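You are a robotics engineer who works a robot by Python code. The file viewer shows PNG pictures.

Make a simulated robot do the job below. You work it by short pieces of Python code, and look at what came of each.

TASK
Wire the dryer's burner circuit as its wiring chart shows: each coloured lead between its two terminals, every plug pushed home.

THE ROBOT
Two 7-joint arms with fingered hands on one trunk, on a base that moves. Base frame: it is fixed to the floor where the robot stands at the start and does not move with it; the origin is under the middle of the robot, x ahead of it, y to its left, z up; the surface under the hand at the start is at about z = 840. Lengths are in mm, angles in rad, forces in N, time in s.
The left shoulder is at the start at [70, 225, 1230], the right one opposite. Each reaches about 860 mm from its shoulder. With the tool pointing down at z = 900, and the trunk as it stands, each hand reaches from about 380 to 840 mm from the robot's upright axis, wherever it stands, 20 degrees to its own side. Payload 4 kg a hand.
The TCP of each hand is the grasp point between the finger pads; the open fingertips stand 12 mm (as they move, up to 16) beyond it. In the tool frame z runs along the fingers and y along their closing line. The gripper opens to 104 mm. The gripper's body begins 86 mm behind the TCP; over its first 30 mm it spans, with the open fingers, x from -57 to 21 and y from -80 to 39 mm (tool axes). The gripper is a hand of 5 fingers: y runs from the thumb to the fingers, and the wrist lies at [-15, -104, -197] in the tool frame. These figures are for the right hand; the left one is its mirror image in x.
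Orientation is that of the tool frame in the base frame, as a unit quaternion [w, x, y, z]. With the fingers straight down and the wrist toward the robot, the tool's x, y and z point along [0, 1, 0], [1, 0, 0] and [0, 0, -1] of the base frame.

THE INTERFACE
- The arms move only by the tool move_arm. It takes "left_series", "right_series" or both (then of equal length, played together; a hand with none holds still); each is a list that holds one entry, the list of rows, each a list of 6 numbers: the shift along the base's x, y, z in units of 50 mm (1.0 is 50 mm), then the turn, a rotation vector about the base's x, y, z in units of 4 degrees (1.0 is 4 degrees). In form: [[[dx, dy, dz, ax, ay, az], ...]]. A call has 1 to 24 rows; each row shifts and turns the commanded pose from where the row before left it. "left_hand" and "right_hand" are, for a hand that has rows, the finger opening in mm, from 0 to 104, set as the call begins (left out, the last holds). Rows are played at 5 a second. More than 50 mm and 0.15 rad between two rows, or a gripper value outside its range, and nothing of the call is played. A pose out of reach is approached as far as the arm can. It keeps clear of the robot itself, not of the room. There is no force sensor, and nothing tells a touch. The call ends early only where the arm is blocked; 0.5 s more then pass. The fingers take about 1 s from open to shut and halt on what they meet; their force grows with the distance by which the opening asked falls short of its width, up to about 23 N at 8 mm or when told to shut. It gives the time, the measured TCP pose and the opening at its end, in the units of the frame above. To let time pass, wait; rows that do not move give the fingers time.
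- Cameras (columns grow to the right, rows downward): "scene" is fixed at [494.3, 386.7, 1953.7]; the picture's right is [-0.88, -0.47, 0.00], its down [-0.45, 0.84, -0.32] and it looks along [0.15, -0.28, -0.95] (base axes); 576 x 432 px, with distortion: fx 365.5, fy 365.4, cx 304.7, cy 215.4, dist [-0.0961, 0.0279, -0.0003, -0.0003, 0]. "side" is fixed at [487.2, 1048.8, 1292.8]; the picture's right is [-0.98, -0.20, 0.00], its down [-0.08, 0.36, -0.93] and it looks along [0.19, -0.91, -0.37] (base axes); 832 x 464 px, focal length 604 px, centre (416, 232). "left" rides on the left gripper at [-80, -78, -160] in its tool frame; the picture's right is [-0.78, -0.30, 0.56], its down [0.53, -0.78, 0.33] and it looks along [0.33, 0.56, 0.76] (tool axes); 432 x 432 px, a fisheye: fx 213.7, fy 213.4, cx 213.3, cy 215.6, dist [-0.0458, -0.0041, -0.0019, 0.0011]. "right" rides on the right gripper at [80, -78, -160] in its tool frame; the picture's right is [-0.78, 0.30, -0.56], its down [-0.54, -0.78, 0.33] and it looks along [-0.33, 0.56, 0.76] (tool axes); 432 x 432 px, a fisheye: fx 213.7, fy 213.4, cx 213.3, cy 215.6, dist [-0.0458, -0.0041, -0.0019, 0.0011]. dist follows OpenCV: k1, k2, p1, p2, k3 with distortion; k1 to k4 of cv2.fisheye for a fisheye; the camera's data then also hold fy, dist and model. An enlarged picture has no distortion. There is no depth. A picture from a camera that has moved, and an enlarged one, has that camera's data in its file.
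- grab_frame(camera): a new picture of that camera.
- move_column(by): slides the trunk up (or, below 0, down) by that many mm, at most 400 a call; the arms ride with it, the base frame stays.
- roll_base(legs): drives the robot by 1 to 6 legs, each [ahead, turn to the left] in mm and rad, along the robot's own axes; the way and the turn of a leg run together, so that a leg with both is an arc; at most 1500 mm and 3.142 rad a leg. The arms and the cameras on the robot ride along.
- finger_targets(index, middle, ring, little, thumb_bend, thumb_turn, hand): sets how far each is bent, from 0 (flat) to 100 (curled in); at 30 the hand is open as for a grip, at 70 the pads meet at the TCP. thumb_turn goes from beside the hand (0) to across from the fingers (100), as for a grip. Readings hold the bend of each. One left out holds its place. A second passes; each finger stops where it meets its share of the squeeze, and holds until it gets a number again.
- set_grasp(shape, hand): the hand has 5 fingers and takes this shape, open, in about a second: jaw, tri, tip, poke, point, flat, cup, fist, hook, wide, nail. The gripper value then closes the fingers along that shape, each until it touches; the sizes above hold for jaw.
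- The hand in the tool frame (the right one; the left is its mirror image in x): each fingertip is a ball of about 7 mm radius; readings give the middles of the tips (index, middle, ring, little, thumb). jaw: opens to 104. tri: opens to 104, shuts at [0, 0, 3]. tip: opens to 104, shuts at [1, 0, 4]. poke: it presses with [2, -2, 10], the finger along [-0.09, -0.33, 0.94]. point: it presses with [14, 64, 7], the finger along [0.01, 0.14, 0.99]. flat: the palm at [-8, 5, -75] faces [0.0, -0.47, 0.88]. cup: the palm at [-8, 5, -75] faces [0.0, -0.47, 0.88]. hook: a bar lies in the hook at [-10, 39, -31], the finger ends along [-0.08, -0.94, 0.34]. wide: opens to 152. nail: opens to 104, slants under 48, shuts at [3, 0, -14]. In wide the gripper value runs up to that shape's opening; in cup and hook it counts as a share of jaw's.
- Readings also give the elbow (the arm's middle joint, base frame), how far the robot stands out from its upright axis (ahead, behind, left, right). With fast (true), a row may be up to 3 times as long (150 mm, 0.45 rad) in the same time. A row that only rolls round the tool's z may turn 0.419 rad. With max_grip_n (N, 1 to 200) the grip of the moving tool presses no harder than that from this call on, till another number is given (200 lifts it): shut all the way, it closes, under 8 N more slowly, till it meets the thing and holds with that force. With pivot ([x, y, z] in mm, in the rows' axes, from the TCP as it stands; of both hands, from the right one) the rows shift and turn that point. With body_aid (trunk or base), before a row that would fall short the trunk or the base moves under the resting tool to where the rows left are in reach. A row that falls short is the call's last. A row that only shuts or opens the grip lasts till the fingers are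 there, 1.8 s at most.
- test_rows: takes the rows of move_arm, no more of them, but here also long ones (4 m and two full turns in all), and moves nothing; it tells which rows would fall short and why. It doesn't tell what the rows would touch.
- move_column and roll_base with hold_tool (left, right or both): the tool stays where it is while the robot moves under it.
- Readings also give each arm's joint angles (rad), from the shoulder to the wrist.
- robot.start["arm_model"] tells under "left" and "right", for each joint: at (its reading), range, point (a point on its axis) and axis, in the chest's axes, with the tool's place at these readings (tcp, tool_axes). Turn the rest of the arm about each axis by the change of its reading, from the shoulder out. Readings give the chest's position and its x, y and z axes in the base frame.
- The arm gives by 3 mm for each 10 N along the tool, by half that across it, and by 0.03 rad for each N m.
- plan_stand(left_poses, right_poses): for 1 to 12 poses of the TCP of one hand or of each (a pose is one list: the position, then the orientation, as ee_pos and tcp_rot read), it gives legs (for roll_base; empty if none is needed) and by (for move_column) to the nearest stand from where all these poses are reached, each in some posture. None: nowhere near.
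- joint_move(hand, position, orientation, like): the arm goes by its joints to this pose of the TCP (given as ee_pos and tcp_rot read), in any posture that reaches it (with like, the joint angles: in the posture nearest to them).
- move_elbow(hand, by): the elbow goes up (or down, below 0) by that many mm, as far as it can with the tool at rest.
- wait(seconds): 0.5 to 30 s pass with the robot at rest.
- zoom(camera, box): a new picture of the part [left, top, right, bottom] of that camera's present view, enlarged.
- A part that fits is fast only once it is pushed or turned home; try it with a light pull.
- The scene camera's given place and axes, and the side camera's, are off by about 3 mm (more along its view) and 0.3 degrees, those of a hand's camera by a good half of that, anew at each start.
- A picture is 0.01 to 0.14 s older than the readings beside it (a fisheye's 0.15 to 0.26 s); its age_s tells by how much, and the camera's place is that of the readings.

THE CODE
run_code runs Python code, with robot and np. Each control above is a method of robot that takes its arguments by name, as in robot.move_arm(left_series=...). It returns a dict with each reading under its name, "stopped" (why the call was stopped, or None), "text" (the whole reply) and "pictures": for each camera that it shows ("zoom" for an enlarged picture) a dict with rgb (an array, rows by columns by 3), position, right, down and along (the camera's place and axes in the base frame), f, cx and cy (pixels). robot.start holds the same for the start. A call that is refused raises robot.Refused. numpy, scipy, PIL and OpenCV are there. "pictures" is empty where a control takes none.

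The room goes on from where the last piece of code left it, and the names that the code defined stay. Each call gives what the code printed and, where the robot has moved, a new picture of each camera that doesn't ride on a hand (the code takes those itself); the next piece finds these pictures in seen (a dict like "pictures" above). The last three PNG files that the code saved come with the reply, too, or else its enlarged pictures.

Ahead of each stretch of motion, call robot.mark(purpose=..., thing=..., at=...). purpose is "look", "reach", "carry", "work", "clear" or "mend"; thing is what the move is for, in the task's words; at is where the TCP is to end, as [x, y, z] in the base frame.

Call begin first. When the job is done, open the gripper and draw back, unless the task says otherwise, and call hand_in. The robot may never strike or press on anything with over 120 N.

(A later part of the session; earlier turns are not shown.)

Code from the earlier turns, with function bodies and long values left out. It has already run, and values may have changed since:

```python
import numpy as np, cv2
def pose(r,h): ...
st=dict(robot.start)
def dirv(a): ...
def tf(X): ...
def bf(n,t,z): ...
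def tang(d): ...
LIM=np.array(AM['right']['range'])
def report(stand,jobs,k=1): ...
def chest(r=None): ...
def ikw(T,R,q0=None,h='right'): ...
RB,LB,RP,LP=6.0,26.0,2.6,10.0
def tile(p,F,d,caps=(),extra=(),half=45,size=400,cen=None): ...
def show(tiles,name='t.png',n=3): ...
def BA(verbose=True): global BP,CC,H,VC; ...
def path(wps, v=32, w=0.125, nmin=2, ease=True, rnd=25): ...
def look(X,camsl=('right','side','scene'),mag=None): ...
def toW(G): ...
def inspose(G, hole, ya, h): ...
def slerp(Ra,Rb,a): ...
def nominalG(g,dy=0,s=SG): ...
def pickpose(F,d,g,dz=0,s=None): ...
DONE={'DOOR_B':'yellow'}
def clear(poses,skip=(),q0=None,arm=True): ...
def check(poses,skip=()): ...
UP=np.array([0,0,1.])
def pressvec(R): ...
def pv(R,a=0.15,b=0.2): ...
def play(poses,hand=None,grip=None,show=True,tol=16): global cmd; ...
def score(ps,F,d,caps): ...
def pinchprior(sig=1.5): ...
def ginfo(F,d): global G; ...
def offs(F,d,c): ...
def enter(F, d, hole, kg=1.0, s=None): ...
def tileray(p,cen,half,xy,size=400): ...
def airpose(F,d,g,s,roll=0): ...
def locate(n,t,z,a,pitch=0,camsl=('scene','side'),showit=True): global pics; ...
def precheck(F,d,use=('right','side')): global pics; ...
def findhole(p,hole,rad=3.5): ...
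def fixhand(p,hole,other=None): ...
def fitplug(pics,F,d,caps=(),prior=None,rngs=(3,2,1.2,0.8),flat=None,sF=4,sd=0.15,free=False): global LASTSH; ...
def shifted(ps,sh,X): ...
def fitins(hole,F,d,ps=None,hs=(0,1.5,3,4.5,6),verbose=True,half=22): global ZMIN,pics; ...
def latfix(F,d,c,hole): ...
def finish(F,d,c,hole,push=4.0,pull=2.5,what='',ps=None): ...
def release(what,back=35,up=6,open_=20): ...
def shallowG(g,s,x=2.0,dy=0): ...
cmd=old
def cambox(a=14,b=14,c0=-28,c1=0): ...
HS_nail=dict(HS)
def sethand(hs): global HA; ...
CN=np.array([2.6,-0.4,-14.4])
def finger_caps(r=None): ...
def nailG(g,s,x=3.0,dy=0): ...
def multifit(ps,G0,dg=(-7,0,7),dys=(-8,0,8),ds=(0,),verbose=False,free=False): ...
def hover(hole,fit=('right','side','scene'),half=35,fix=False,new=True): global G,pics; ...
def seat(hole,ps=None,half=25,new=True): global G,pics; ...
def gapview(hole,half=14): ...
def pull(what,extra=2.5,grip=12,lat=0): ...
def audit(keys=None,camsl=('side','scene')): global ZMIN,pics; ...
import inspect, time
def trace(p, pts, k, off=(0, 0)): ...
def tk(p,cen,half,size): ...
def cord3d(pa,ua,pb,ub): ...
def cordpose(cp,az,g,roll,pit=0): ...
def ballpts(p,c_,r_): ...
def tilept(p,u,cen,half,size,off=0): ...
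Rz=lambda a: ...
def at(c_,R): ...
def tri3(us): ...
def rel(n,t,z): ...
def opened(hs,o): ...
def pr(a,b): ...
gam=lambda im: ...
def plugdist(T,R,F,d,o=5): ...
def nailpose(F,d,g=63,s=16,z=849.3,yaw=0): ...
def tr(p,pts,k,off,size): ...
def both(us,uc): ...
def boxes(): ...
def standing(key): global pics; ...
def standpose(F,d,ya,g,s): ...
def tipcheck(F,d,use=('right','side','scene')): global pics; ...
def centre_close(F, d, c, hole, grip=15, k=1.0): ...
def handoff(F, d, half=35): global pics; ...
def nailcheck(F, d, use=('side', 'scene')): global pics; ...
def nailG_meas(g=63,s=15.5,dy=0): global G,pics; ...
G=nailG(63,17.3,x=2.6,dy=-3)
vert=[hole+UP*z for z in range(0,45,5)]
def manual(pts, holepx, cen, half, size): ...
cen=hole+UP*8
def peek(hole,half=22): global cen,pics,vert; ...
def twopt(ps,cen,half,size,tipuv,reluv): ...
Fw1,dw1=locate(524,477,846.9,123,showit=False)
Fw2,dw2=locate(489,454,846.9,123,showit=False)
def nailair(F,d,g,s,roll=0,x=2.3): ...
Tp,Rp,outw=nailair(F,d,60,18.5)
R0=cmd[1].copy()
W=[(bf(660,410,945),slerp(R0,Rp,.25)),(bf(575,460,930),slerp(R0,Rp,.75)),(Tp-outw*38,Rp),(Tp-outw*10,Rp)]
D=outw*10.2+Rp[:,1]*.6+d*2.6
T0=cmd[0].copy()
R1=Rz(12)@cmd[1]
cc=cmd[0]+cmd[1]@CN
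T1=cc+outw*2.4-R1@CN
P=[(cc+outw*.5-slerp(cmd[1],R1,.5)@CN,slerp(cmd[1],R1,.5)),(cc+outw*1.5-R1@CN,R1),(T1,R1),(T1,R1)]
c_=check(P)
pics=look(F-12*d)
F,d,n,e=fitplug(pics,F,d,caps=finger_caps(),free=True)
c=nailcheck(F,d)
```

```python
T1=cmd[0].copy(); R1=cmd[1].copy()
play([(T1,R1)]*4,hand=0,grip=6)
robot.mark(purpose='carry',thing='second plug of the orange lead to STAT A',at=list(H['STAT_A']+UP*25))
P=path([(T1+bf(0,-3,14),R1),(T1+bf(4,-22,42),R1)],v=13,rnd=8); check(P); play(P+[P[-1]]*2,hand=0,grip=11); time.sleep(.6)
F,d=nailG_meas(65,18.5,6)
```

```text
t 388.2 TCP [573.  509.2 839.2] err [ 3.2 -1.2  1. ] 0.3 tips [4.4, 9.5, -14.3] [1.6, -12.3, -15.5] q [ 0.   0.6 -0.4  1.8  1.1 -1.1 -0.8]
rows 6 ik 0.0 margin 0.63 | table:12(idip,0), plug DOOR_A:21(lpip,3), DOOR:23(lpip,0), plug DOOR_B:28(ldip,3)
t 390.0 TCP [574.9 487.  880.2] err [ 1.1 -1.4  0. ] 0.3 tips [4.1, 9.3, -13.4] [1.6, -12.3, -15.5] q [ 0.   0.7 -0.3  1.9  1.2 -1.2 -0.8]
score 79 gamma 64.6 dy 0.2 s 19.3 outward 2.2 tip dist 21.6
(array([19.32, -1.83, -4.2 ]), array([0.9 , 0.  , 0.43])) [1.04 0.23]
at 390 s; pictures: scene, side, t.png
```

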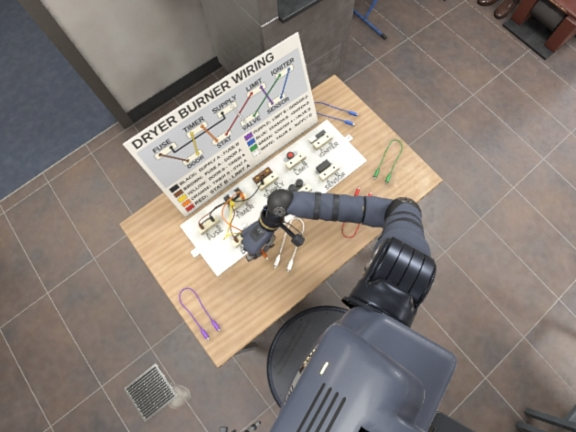

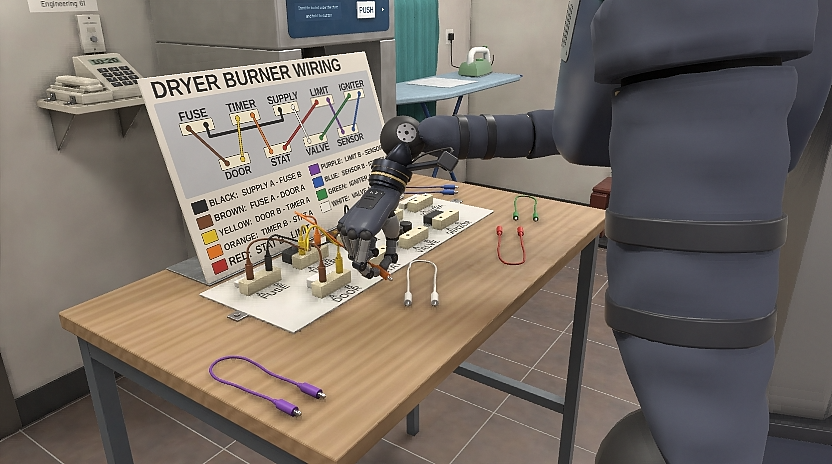

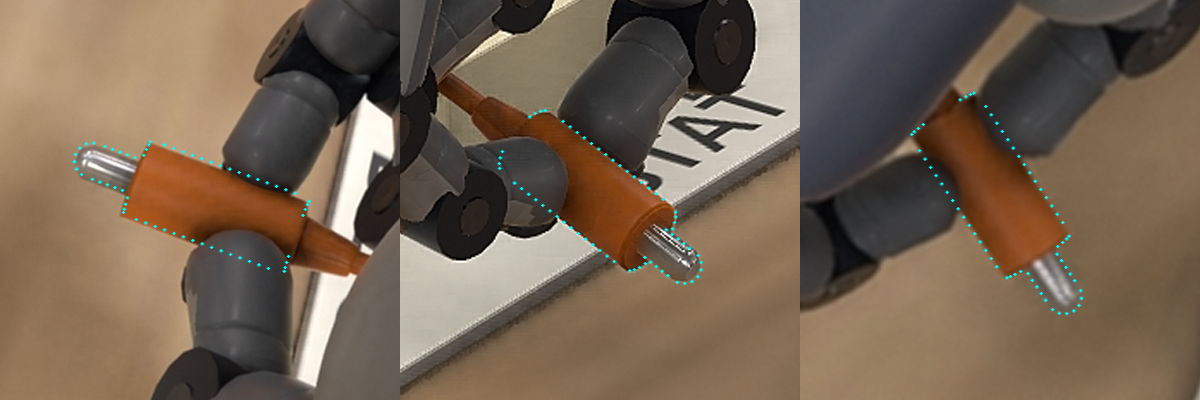

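```python
hole=H['STAT_A']; Th,Rh=inspose(G,hole,88,8); R0=cmd[1].copy(); print(tf(Th))
clear([inspose(G,hole,88,-LP-3)],skip=['STAT'])
W=[(bf(600,440,915),slerp(R0,Rh,.45)),(bf(645,410,918),slerp(R0,Rh,.92)),(Th,Rh)]
P=path(W,v=20,w=.12,rnd=14); c_=check(P); assert c_>3
robot.mark(purpose='carry',thing='second plug of the orange lead to STAT A',at=list(Th))
play(P+[P[-1]]*2); time.sleep(.6)
def peek2(hole,half=24,size=720,up=15):
    global pics,cen,vert
    pics=look(hole+UP*up,('right','side')); cen=hole+UP*up; vert=[hole+UP*z for z in range(0,45,5)]
    show([gam(tile(p,None,None,half=half,size=size,cen=cen,extra=vert)) for p in pics[:2]],'u.png')
def softfit(hole,sd=0.04,fix=True):
    # fit near the pose known from the pick
    global pics
    F,d=toW(G); caps=finger_caps(); out=[]
    for ds in(0,-2,-4):
        for a in(-1.5,1.5):
            for b in(-1.5,1.5):
                F1,d1,n,e=fitplug(pics[:2],F+d*ds+bf(a,b,0),d,caps=caps,rngs=(2.5,1.6,1.0,.7),sd=sd,sF=3,free=not fix); out.append((score(shifted(pics[:2],LASTSH,F1),F1,d1,caps),F1,d1,LASTSH.copy()))
    out.sort(key=lambda a:-a[0]); sc,F,d,sh=out[0]
    print('score',round(sc),'tip-hole',tf(F+LP*d-hole).round(1),'tilt',np.degrees(tf(-d)[:2]).round(1)); return F,d
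peek2(hole); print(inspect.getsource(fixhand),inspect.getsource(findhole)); ok=fixhand(pics[0],hole)
F,d=softfit(hole,fix=ok)
show([gam(tile(p,F,d,half=24,size=500,cen=cen,extra=[hole],caps=finger_caps())) for p in pics[:2]])
```

```text
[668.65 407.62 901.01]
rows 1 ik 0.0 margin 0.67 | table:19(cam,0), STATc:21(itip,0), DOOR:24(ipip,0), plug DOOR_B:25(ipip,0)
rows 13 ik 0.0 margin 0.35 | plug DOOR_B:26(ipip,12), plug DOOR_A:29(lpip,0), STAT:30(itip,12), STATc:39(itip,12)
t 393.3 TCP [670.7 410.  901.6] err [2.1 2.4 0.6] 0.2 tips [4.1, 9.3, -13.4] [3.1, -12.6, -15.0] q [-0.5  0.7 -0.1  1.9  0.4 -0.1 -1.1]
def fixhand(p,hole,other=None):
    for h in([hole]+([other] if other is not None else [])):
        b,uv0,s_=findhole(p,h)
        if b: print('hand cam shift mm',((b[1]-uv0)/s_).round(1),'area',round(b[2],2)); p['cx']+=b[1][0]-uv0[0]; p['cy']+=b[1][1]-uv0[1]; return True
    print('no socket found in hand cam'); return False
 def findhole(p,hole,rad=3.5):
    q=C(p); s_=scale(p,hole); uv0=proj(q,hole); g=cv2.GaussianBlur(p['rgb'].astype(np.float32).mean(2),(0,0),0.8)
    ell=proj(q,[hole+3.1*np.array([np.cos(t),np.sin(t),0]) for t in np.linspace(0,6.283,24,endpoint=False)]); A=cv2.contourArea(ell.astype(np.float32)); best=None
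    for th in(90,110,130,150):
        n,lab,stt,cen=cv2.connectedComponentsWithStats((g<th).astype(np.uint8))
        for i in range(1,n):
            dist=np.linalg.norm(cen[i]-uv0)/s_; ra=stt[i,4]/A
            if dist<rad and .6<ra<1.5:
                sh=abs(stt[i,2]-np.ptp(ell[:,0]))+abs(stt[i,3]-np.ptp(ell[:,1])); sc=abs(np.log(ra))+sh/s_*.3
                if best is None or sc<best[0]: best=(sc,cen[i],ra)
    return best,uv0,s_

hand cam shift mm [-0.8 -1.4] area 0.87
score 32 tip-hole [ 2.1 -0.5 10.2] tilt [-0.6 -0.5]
at 393 s; pictures: scene, side, u.png, t.png
```

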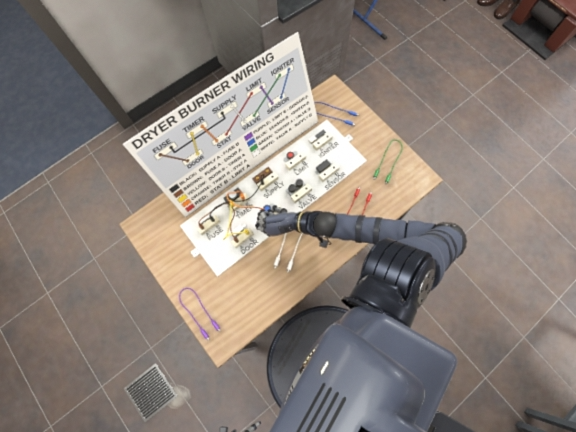

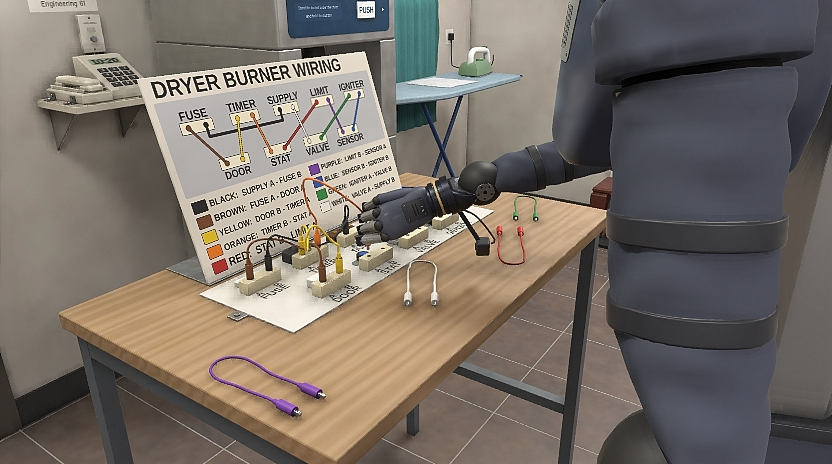

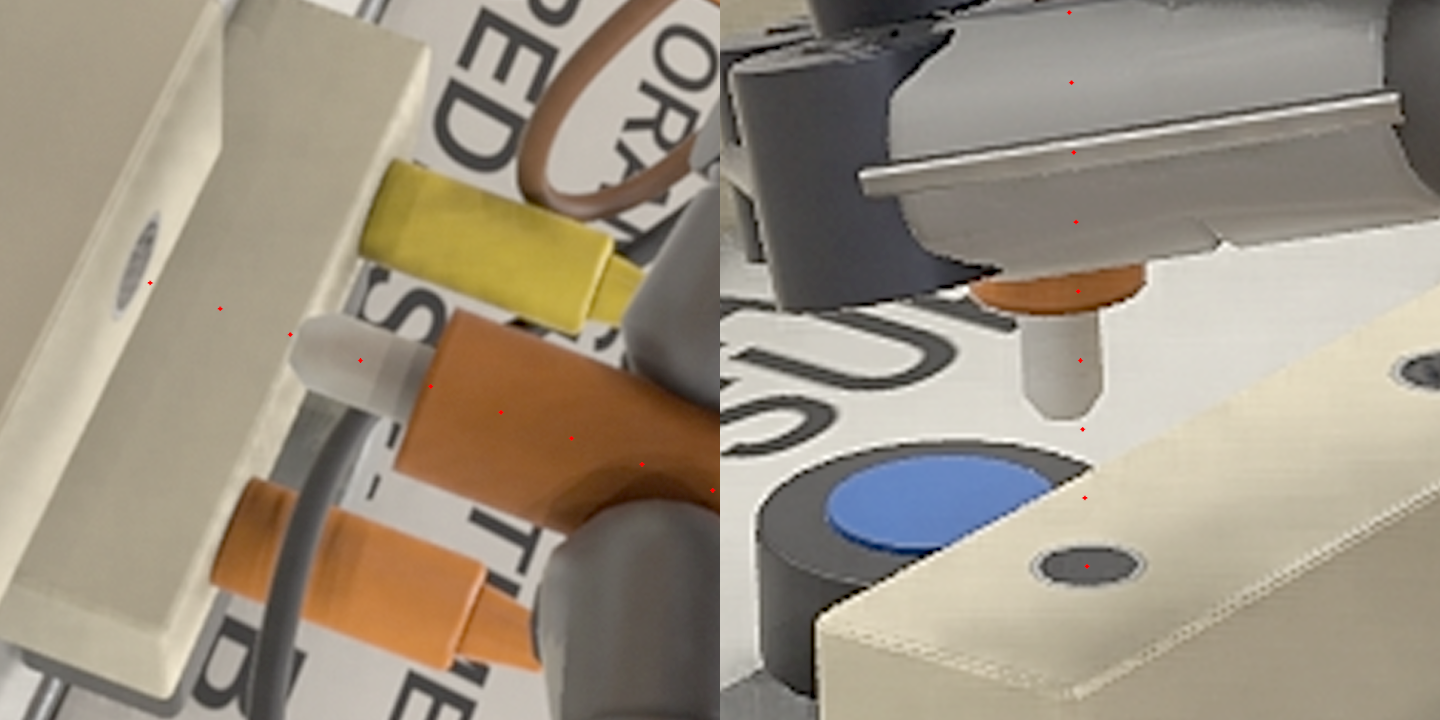

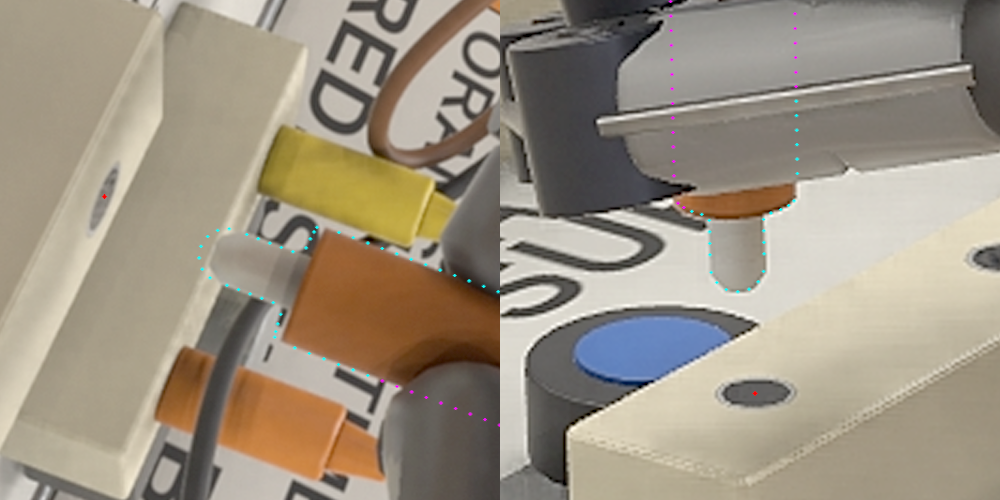

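```python
F=F+UP*.4
P,Tc,Ra=enter(F,d,hole,kg=0.5); P2_=P[:-1]+[(Tc-UP*.5,Ra),(Tc-UP*2.5,Ra),(Tc-UP*3,Ra),(Tc-UP*3,Ra)]; c_=check(P2_,skip=['STAT']); assert c_>1
robot.mark(purpose='work',thing='push the orange plug into STAT A',at=list(Tc-UP*10))
play(P2_,hand=0,grip=30); time.sleep(.6); peek(hole)
```

```text
rows 11 ik 0.0 margin 0.6 | table:23(cam,9), STATc:24(itip,9), plug DOOR_B:25(ipip,7), DOOR:26(ipip,9)
t 395.6 TCP [669.5 408.3 885.8] err [ 2.7 -0.1  3.5] 0.2 tips [4.1, 9.3, -13.4] [3.3, -11.7, -15.3] q [-0.5  0.7 -0.2  1.9  0.4 -0.1 -1.1]
at 396 s; pictures: scene, side, t.png
```

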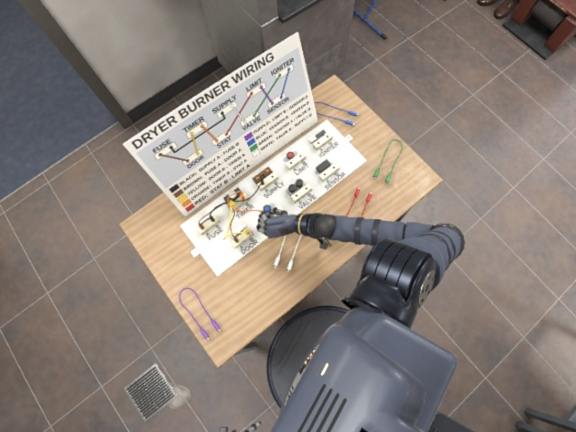

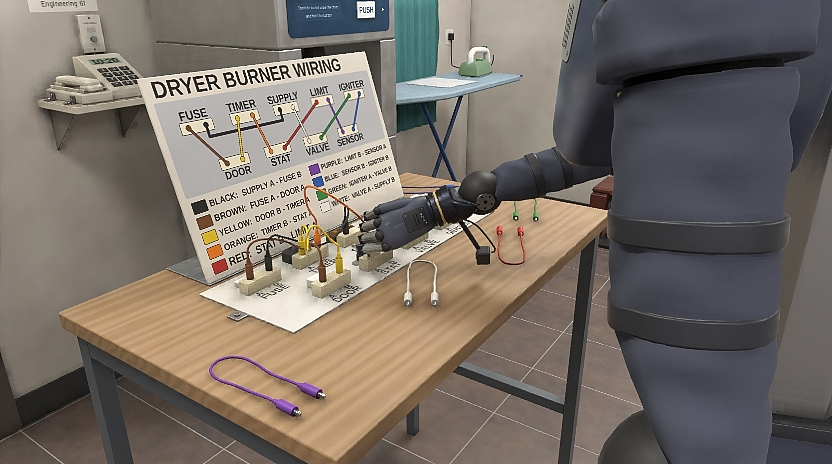

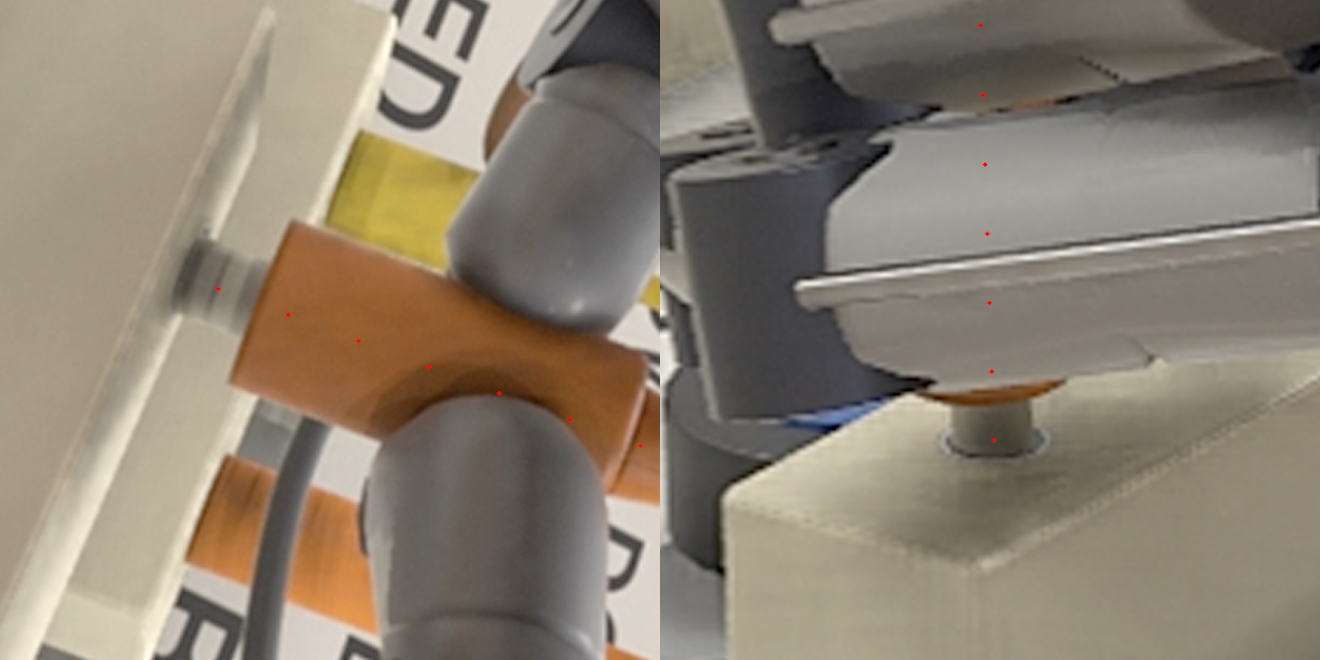

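```python
T1=cmd[0]+bf(-.9,0,0); Ra=cmd[1]
play([(T1-UP*z,Ra) for z in(1.5,3.5,5.5,7.5,9.3,9.3,9.3)]); time.sleep(.6); peek(hole)
```

```text
t 397.1 TCP [668.2 408.5 879.5] err [2.3 0.2 6.5] 0.3 tips [4.1, 9.3, -13.4] [2.9, -12.0, -16.2] q [-0.5  0.7 -0.2  1.8  0.4 -0.  -1.1]
at 397 s; pictures: scene, side, t.png
```

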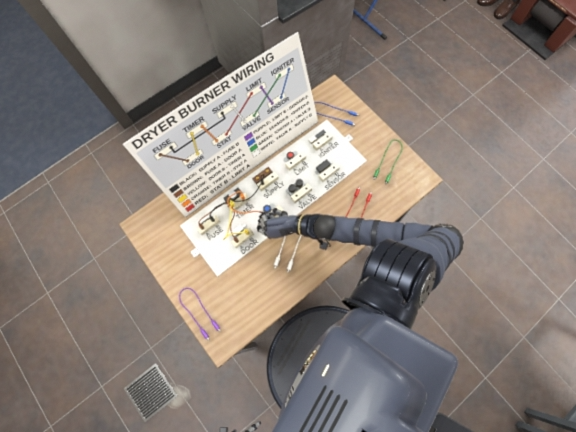

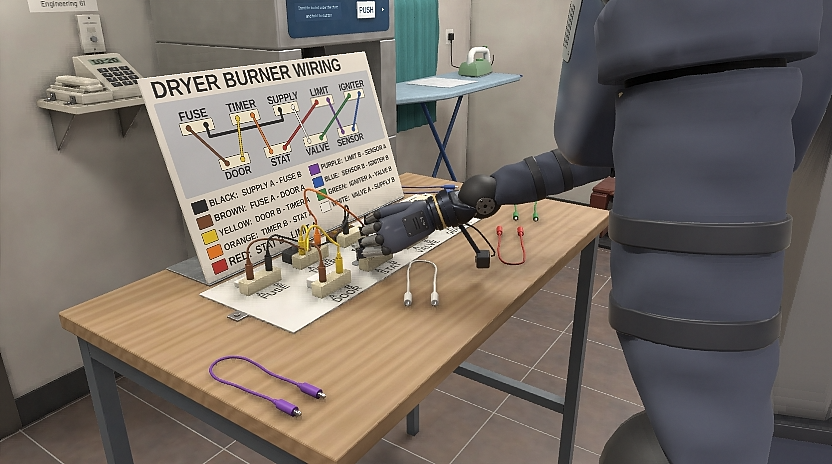

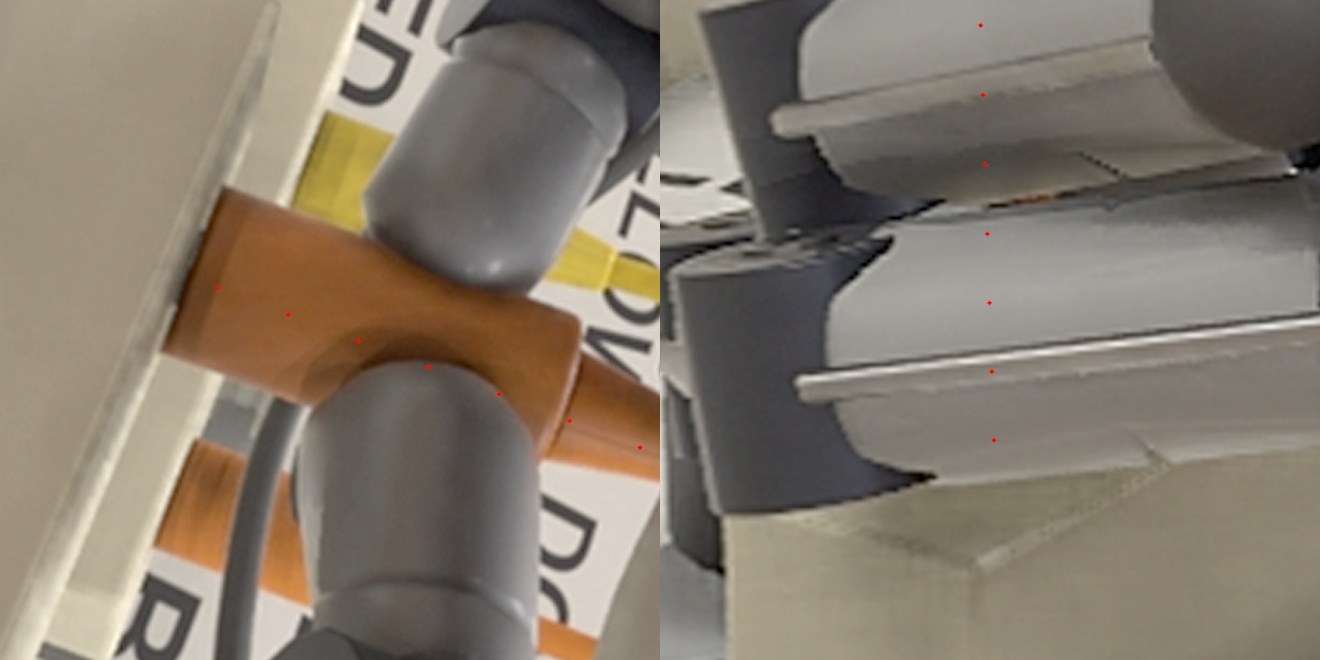

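```python
T,R=pose(st,'right'); pull('orange plug in STAT A',extra=0.6,grip=14,lat=0); peek(hole); DONE['STAT_A']=1
print([j['range'] for j in robot.start['arm_model']['right']['joints']] if 'joints' in robot.start['arm_model']['right'] else robot.start['arm_model']['right'].keys())
```

```text
t 398.5 TCP [667.  409.4 881.1] err [1.1 1.1 0.2] 0.2 tips [3.1, 8.9, -12.8] [3.1, -11.8, -14.7] q [-0.5  0.7 -0.2  1.9  0.4 -0.1 -1.1]
dict_keys(['at', 'range', 'point', 'axis', 'slides', 'tcp', 'tool_axes'])
at 399 s; pictures: scene, side, t.png
```

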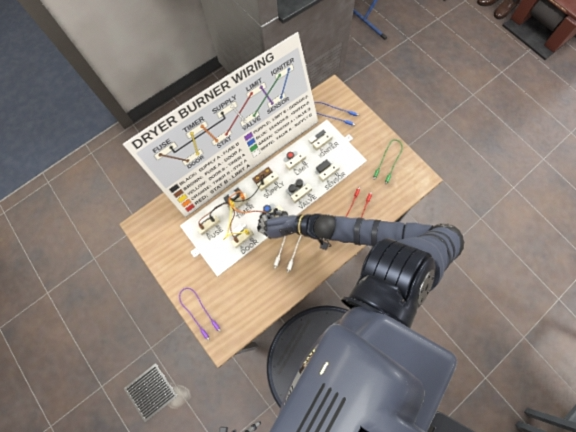

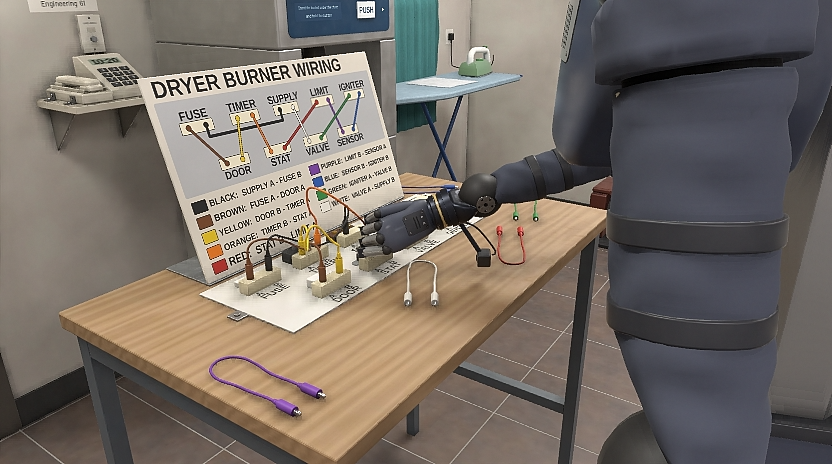

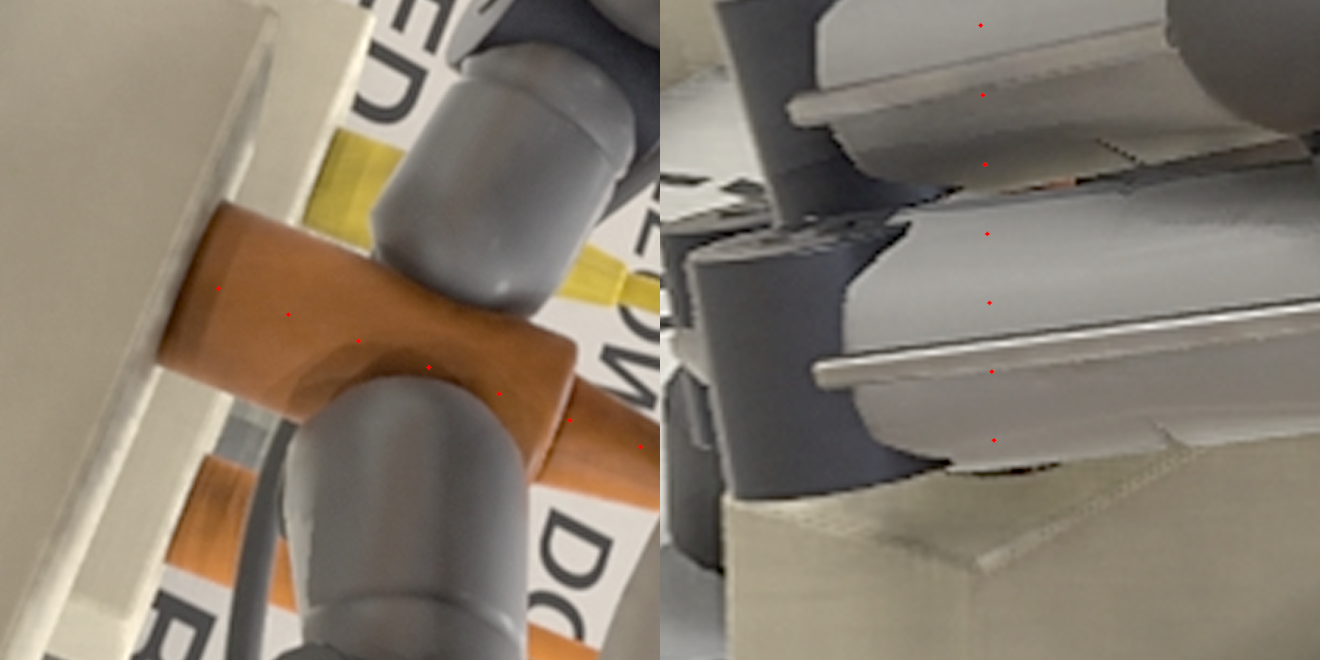

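```python
print(LIM); c0,Rc=chest(); print(tf(c0),tang(Rc[:,0]))
Gn=nailG(63,17,x=2.4,dy=-2)
def flat(n,t,a): return bf(n,t,846.9),dirv(a)
jobs=[('white pick',*nailpose(Fw2,dw2,63,17,849.3,-8))]
for k,yas in(('SUPPLY_B',(100,108)),('VALVE_A',(80,90)),('LIMIT_B',(100,108)),('SENSOR_A',(75,90)),('STAT_B',(108,)),('LIMIT_A',(85,))):
    for ya in yas: jobs.append((k+str(ya),*inspose(Gn,H[k],ya,0)))
jobs+=[('purple pick',*nailpose(*flat(481,726,180),63,17,849.3,-8)),('red pick A',*pickpose(*flat(551,113,-62),-45))]
jobs+=[(k+' A',*inspose(nominalG(-42),H[k],20,0)) for k in('LIMIT_A','STAT_B')]
stand=(*tf(c0)[:2],tang(Rc[:,0]),c0[2]); report(stand,jobs,k=2)
```

```text
[[-1.15  2.97]
 [-0.4   2.57]
 [-2.57  2.57]
 [ 0.03  2.51]
 [-2.86  2.86]
 [-2.01  2.01]
 [-3.    3.  ]]
[ 143.63  547.17 1338.1 ] 20.030036058065832
(np.float64(143.63388373165776), np.float64(547.1656124466894), np.float64(20.030036058065832), np.float64(1338.1))
   white pick True 0.49 [-0.63  0.26  0.17  2.02  0.92 -0.86 -0.23] [ 156.  219. 1069.] 0.0
   white pick True 0.49 [-0.65  0.55 -0.02  2.02  0.88 -0.61  0.06] [ 199.  145. 1102.] 0.0
   SUPPLY_B100 True 1.09 [-0.06  1.12 -0.56  1.39  0.09  0.49 -0.41] [ 393.   88. 1183.] 0.0
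   SUPPLY_B100 True 0.98 [-0.18  0.99 -0.28  1.39 -0.36  0.51 -0.1 ] [ 367.   99. 1151.] 0.0
   SUPPLY_B108 True 1.23 [ 0.08  1.14 -0.72  1.28  0.01  0.66 -0.35] [ 413.   92. 1191.] 0.0
   SUPPLY_B108 True 1.07 [-0.09  1.01 -0.35  1.28 -0.41  0.7  -0.09] [ 383.  102. 1155.] 0.0
   VALVE_A80 True 0.63 [-0.52  0.23  0.47  1.81 -1.56  0.6   0.59] [ 179.  232. 1053.] 0.0
   VALVE_A80 True 0.47 [-0.68  0.7   0.12  1.81 -0.35  0.13 -0.26] [ 224.  110. 1131.] 0.0
   VALVE_A90 True 0.67 [-0.49  0.28  0.52  1.74 -1.46  0.81  0.46] [ 197.  221. 1052.] 0.0
   VALVE_A90 True 0.47 [-0.68  0.81  0.11  1.74 -0.38  0.32 -0.21] [ 248.   91. 1150.] 0.0
   LIMIT_B100 True 1.04 [-0.1   1.17 -0.54  1.08  0.08  0.84 -0.36] [ 393.   79. 1200.] 0.0
   LIMIT_B100 True 0.94 [-0.22  1.02 -0.15  1.08 -0.34  0.86 -0.13] [ 365.   90. 1163.] 0.0
   LIMIT_B108 True 0.89 [ 0.06  1.15 -0.65  0.92 -0.05  1.04 -0.3 ] [ 410.   90. 1192.] 0.0
   LIMIT_B108 True 0.89 [-0.07  1.03 -0.26  0.92 -0.4   1.07 -0.15] [ 389.   99. 1162.] 0.0
   SENSOR_A75 True 0.65 [-0.47  0.24  0.76  1.63 -1.43  0.82  0.47] [ 195.  228. 1049.] 0.0
   SENSOR_A75 True 0.38 [-0.77  0.67  0.37  1.63 -0.47  0.37 -0.08] [ 205.  106. 1143.] 0.0
   SENSOR_A90 True 0.71 [-0.44  0.38  0.75  1.46 -1.29  1.08  0.31] [ 224.  192. 1060.] 0.0
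   SENSOR_A90 True 0.44 [-0.72  0.75  0.38  1.46 -0.58  0.71 -0.03] [ 232.   95. 1148.] 0.0
   STAT_B108 True 0.76 [-0.39  1.1  -0.37  1.7   0.04  0.41 -0.54] [ 345.   72. 1186.] 0.0
   STAT_B108 True 0.74 [-0.41  0.41  0.33  1.7  -1.39  0.91  0.4 ] [ 236.  195. 1056.] 0.0
   LIMIT_A85 True 0.88 [-0.24  0.48  0.47  1.41 -1.38  0.77  0.47] [ 292.  192. 1054.] 0.0
   LIMIT_A85 True 0.8 [-0.35  1.04 -0.18  1.41  0.11  0.38 -0.43] [ 345.   81. 1170.] 0.0
   purple pick True 0.8 [ 0.63  0.4  -1.27  1.42  1.37 -0.77 -0.26] [ 502.  321. 1090.] 0.0
   purple pick True 0.7 [ 0.43  0.3  -0.94  1.42  1.17 -0.99 -0.35] [ 449.  332. 1051.] 0.0
   red pick A True 0.42 [-0.73  0.04  0.62  1.95  0.33 -0.39 -0.9 ] [  99.  266. 1082.] 0.0
   red pick A True 0.32 [-0.83  0.2   0.5   1.95 -0.05 -0.36 -0.37] [ 100.  213. 1108.] 0.0
   LIMIT_A A True 0.77 [ 0.2   0.84  0.1   0.8   1.8  -1.24 -0.68] [ 430.  150. 1127.] 0.0
   LIMIT_A A True 0.65 [ 0.23  0.73  0.34  0.8   1.53 -1.35 -0.67] [ 433.  174. 1107.] 0.0
   STAT_B A True 0.91 [ 0.3   1.35 -1.12  1.6  -0.03  0.33  1.98] [ 428.   73. 1254.] 0.0
   STAT_B A True 0.86 [-0.29  0.67  0.21  1.6   1.57 -0.94 -0.25] [ 307.  146. 1087.] 0.0
at 399 s; pictures: none, as the robot has not moved
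```

```python
Fw2,dw2=locate(490.6,454,846.9,123,camsl=('scene','side'),showit=False); Fw2[2]=846.9; dw2=dirv(tang(dw2)); F,d=Fw2,dw2
Tp,Rp=nailpose(F,d,63,17,849.3,-8); Tp=Tp-Rp[:,1]*1.8; print('other plug',plugdist(Tp,Rp,Fw1,dw1,4))
R0=cmd[1].copy(); Tr=release('orange plug in STAT A',back=36,up=8,open_=20); sethand(opened(HS_nail,5))
P=path([(Tr,R0),(bf(560,415,925),slerp(R0,Rp,.5)),(Tp+UP*45,slerp(R0,Rp,.95)),(Tp+UP*13,Rp)],v=30,w=.135,rnd=18); c_=check(P,skip=['plug STAT_A']); sethand(HS_nail); assert c_>3
play(P[:3]); robot.mark(purpose='reach',thing='first plug of the white lead',at=list(Tp)); play(P[3:]+[P[-1]]*2); time.sleep(.6)
audit(['STAT_A','TIMER_B']); c=nailcheck(F,d); print(tf(c).round(1),'wanted',tf(Tp+Rp@CN+UP*13).round(1))
```

```text
plug F [490.7 454.  848.8] ang 122.8 pitch 6.0 score 74
other plug -0.27636580994737514
t 400.0 TCP [667.  409.3 881. ] err [ 0.5  0.3 -0.1] 0.2 tips [3.3, 18.0, -12.9] [3.5, -18.5, -14.7] q [-0.5  0.7 -0.2  1.9  0.4 -0.1 -1.1]
rows 18 ik 0.0 margin 0.21 | table:16(rpip,17), STAT:20(itip,0), DOOR:29(idip,0), plug DOOR_B:30(idip,0)
t 401.1 TCP [623.1 410.7 910.4] err [ 0.1 -0.3  2.7] 0.3 tips [3.3, 18.0, -12.9] [3.5, -18.5, -14.7] q [-0.6  0.6 -0.   2.1  0.4 -0.2 -1.1]
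t 404.7 TCP [499.3 441.4 848.7] err [ 2.4 -1.6  0.4] 0.2 tips [3.3, 18.0, -12.9] [3.5, -18.5, -14.7] q [-0.6  0.2  0.2  2.1  0.9 -0.9 -0.2]
STAT_A front-hole [-0.02 -0.1  -0.09] tilt(n,t) [ 0.4 -0.9] sh [0. 0.] scores [(80, -0.1), (80, -0.1)]
TIMER_B front-hole [ 0.25 -0.21 -0.44] tilt(n,t) [-0.5  0.4] sh [0. 0.] scores [(79, -0.4), (79, -0.5)]
tip shift [ 0.8 -1.   1.3] [-1.1 -0.1] edges 53
[501.3 437.4 863.8] wanted [498.2 439.  862.3]
at 405 s; pictures: scene, side, t.png
```

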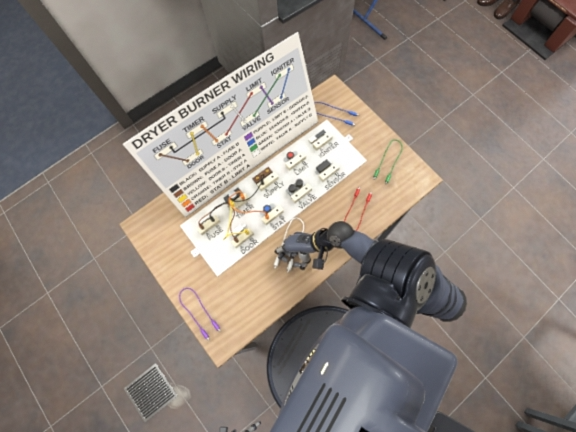

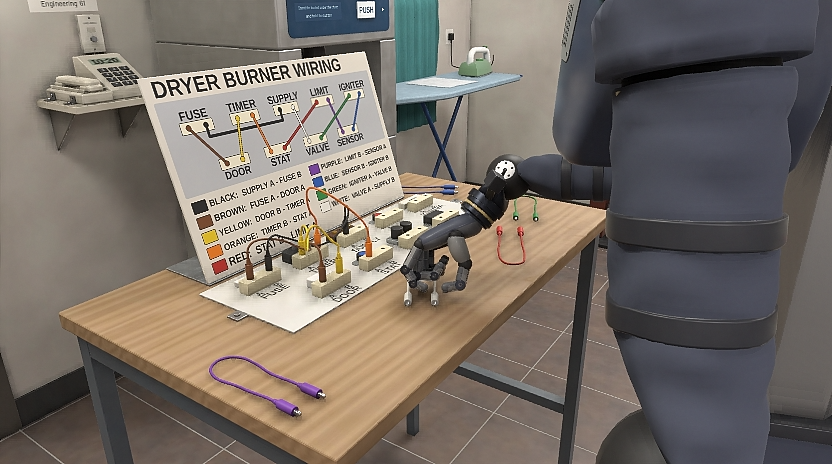

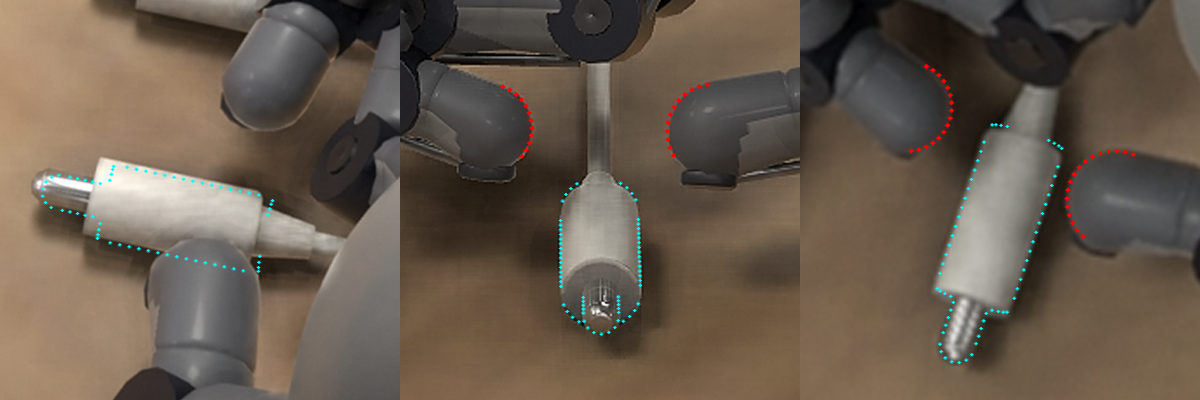

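```python
def nailgrab(F,d,c,what,key,s=17,side=-1.5,check_=True):
    global G
    Rp=cmd[1].copy(); want=F-s*d+Rp[:,1]*side; want[2]=F[2]+2.2; Tg=cmd[0]+(want-c)
    P=[(Tg+UP*z,Rp) for z in(8,3,.5,0)]; check(P); play(P)
    if check_:
        time.sleep(.5); c=nailcheck(F,d); print(tf(c).round(1),'wanted',tf(want).round(1))
        if np.linalg.norm((c-want)[:2])>3 or c[2]-want[2]>2.5: raise RuntimeError('off')
        Tg=Tg-UP*np.clip(c[2]-want[2]+.4,0,2)
    else: Tg=Tg-UP*.5
    play([(Tg,Rp)]*5,hand=0,grip=5)
    robot.mark(purpose='carry',thing=what+' to '+key.replace('_',' '),at=list(H[key]+UP*25))
    play([(Tg+UP*z,Rp) for z in(5,13,21,26)]+[(Tg+UP*26,Rp)]*2); time.sleep(.6)
nailgrab(F+d*.5,d,c,'first plug of the white lead','SUPPLY_B',s=18)
F,d=nailG_meas(63,18,-4)
```

```text
rows 4 ik 0.0 margin 0.47 | table:1(rpip,3), STAT:76(lmcp,3), plug STAT_A:79(lmcp,0), DOOR:99(rmcp,3)
t 405.6 TCP [497.1 443.7 834. ] err [ 2.8 -0.5  0.4] 0.2 tips [3.3, 18.0, -12.9] [3.5, -18.5, -14.7] q [-0.6  0.2  0.2  2.   0.9 -0.9 -0.3]
tip shift [-0.6 -0.7  2.1] [-1. -1.] edges 49
[497.6 440.  849.9] wanted [498.8 438.7 849.1]
t 407.1 TCP [497.2 444.5 832. ] err [ 2.9  0.3 -0.4] 0.2 tips [4.1, 9.4, -13.3] [2.6, -13.1, -15.8] q [-0.6  0.2  0.2  2.   0.9 -0.9 -0.3]
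t 408.4 TCP [495.9 442.6 858.2] err [ 1.5 -1.7 -0.2] 0.2 tips [4.1, 9.4, -13.3] [2.6, -13.1, -15.8] q [-0.6  0.2  0.2  2.1  0.9 -0.9 -0.2]
score 61 gamma 66.2 dy -8.4 s 17.4 outward 1.3 tip dist 22.5
(array([18.6 , -4.41, -6.36]), array([ 0.91, -0.15,  0.4 ])) [-1.58  0.89]
at 408 s; pictures: scene, side, t.png
```

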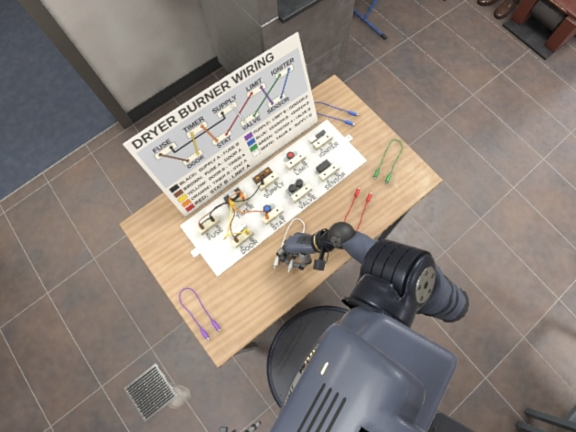

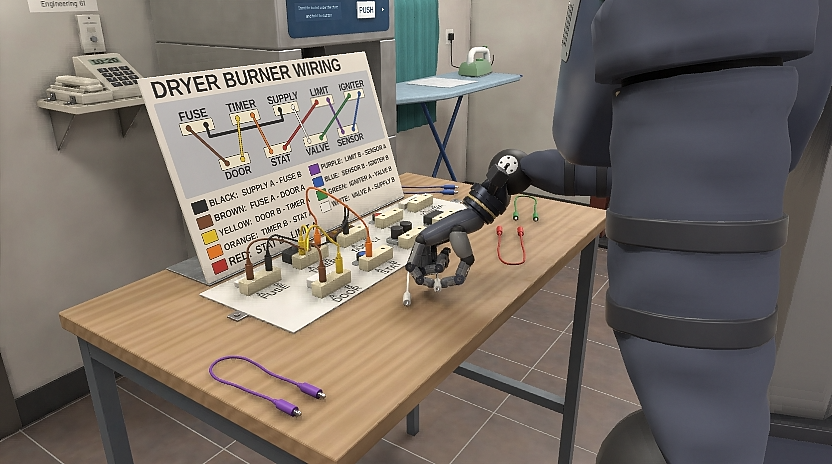

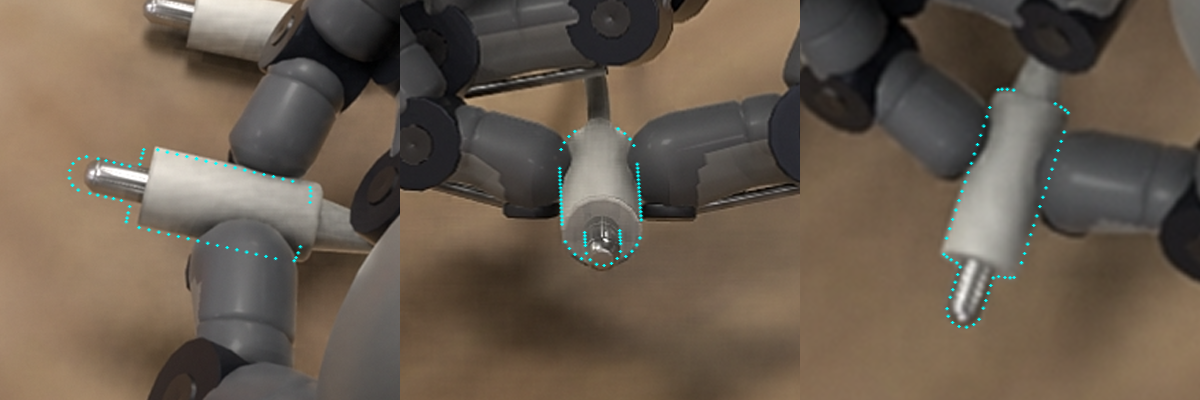

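```python
def camlow(T,R):
    Xc=np.array([tf(T+R@x) for x in cambox()]); i=Xc[:,2].argmin(); fl=np.where(Xc[:,0]>612,845,841); return round((Xc[:,2]-fl).min(),1),Xc[i].round(),round(Xc[:,0].max())
print('at TIMER B it was',camlow(*inspose(nailG(62,10.5,2,-8.4),H['TIMER_B'],109,-LP)))
hole=H['SUPPLY_B']; G=nailG(64,16.8,x=2.2,dy=-7.5)
for ya in(98,102,106,110):
    Tf=inspose(G,hole,ya,-LP); print(ya,camlow(*Tf),end=' '); clear([Tf],skip=['SUPPLY'],q0=[-.1,1,-.35,1.3,-.4,.7,-.1])
```

```text
at TIMER B it was (np.float64(6.2), array([600., 283., 851.]), 638)
98 (np.float64(10.6), array([576., 199., 852.]), 614) rows 1 ik 0.0 margin 0.99 | plug SUPPLY_A:-0(idip,0), table:11(cam,0), VALVEc:13(tb,0), SUPPLYc:19(ttip,0)
102 (np.float64(10.6), array([584., 186., 852.]), 623) rows 1 ik 0.0 margin 1.03 | plug SUPPLY_A:2(idip,0), table:11(cam,0), VALVEc:14(tb,0), SUPPLYc:19(ttip,0)
106 (np.float64(10.6), array([593., 174., 852.]), 631) rows 1 ik 0.0 margin 1.08 | plug SUPPLY_A:4(idip,0), table:11(cam,0), VALVEc:16(tb,0), SUPPLYc:18(ttip,0)
110 (np.float64(7.6), array([602., 163., 852.]), 641) rows 1 ik 0.0 margin 1.1 | plug SUPPLY_A:6(idip,0), table:11(cam,0), SENSOR:11(cam,0), SUPPLYc:18(ttip,0)
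at 408 s; pictures: none, as the robot has not moved
```

```python
Th,Rh=inspose(G,hole,106,9); R0=cmd[1].copy(); Rm=inspose(G,hole,68,9)[1]
W=[(bf(530,410,900),slerp(R0,Rm,.35)),(bf(610,345,940),Rm),(bf(710,305,938),slerp(Rm,Rh,.85)),(Th+bf(-10,-5,14),Rh),(Th,Rh)]
P=path(W,v=28,w=.125,rnd=18); c_=check(P); assert c_>3
q=np.array(st['right_joint angles'])
for T,R in P[::3]+P[-1:]: q=ikw(T,R,q)[0]; print(q.round(1))
robot.mark(purpose='carry',thing='first plug of the white lead to SUPPLY B',at=list(Th))
play(P+[P[-1]]*2,hand=0,grip=16); time.sleep(.6)
peek2(hole); ok=fixhand(pics[0],hole); F,d=softfit(hole,fix=ok)
show([gam(tile(p,F,d,half=24,size=500,cen=cen,extra=[hole],caps=finger_caps())) for p in pics[:2]])
```

```text
rows 23 ik 0.0 margin 0.2 | plug SUPPLY_A:5(idip,22), SENSOR:26(cam,22), SUPPLY:28(ttip,22), table:30(cam,22)
[-0.7  0.3  0.2  2.1  0.8 -0.9 -0.1]
[-0.7  0.3  0.1  2.3  0.6 -0.8 -0.2]
[-0.8  0.3  0.1  2.3  0.4 -0.7 -0.3]
[-0.8  0.3  0.1  2.3  0.1 -0.5 -0.5]
[-0.8  0.3  0.1  2.2 -0.  -0.2 -0.6]
[-0.8  0.6  0.1  2.   0.   0.  -0.6]
[-0.6  1.1 -0.1  1.7  0.2  0.4 -0.5]
[-0.   1.1 -0.6  1.3  0.1  0.7 -0.3]
[ 0.   1.1 -0.6  1.3  0.1  0.7 -0.3]
t 413.5 TCP [771.1 312.8 899.4] err [ 2.4  0.8 -1. ] 0.3 tips [3.9, 9.1, -14.1] [2.0, -12.2, -15.0] q [-0.   1.1 -0.6  1.3 -0.1  0.7 -0.3]
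t 414.1 TCP [771.2 312.8 899.8] err [ 2.5  0.8 -0.6] 0.3 tips [3.9, 9.1, -14.1] [2.0, -12.2, -15.0] q [-0.   1.1 -0.6  1.3 -0.1  0.7 -0.3]
no socket found in hand cam
score 37 tip-hole [ 2.  -0.4  8.6] tilt [ 1.7 -4.6]
at 414 s; pictures: scene, side, u.png, t.png
```

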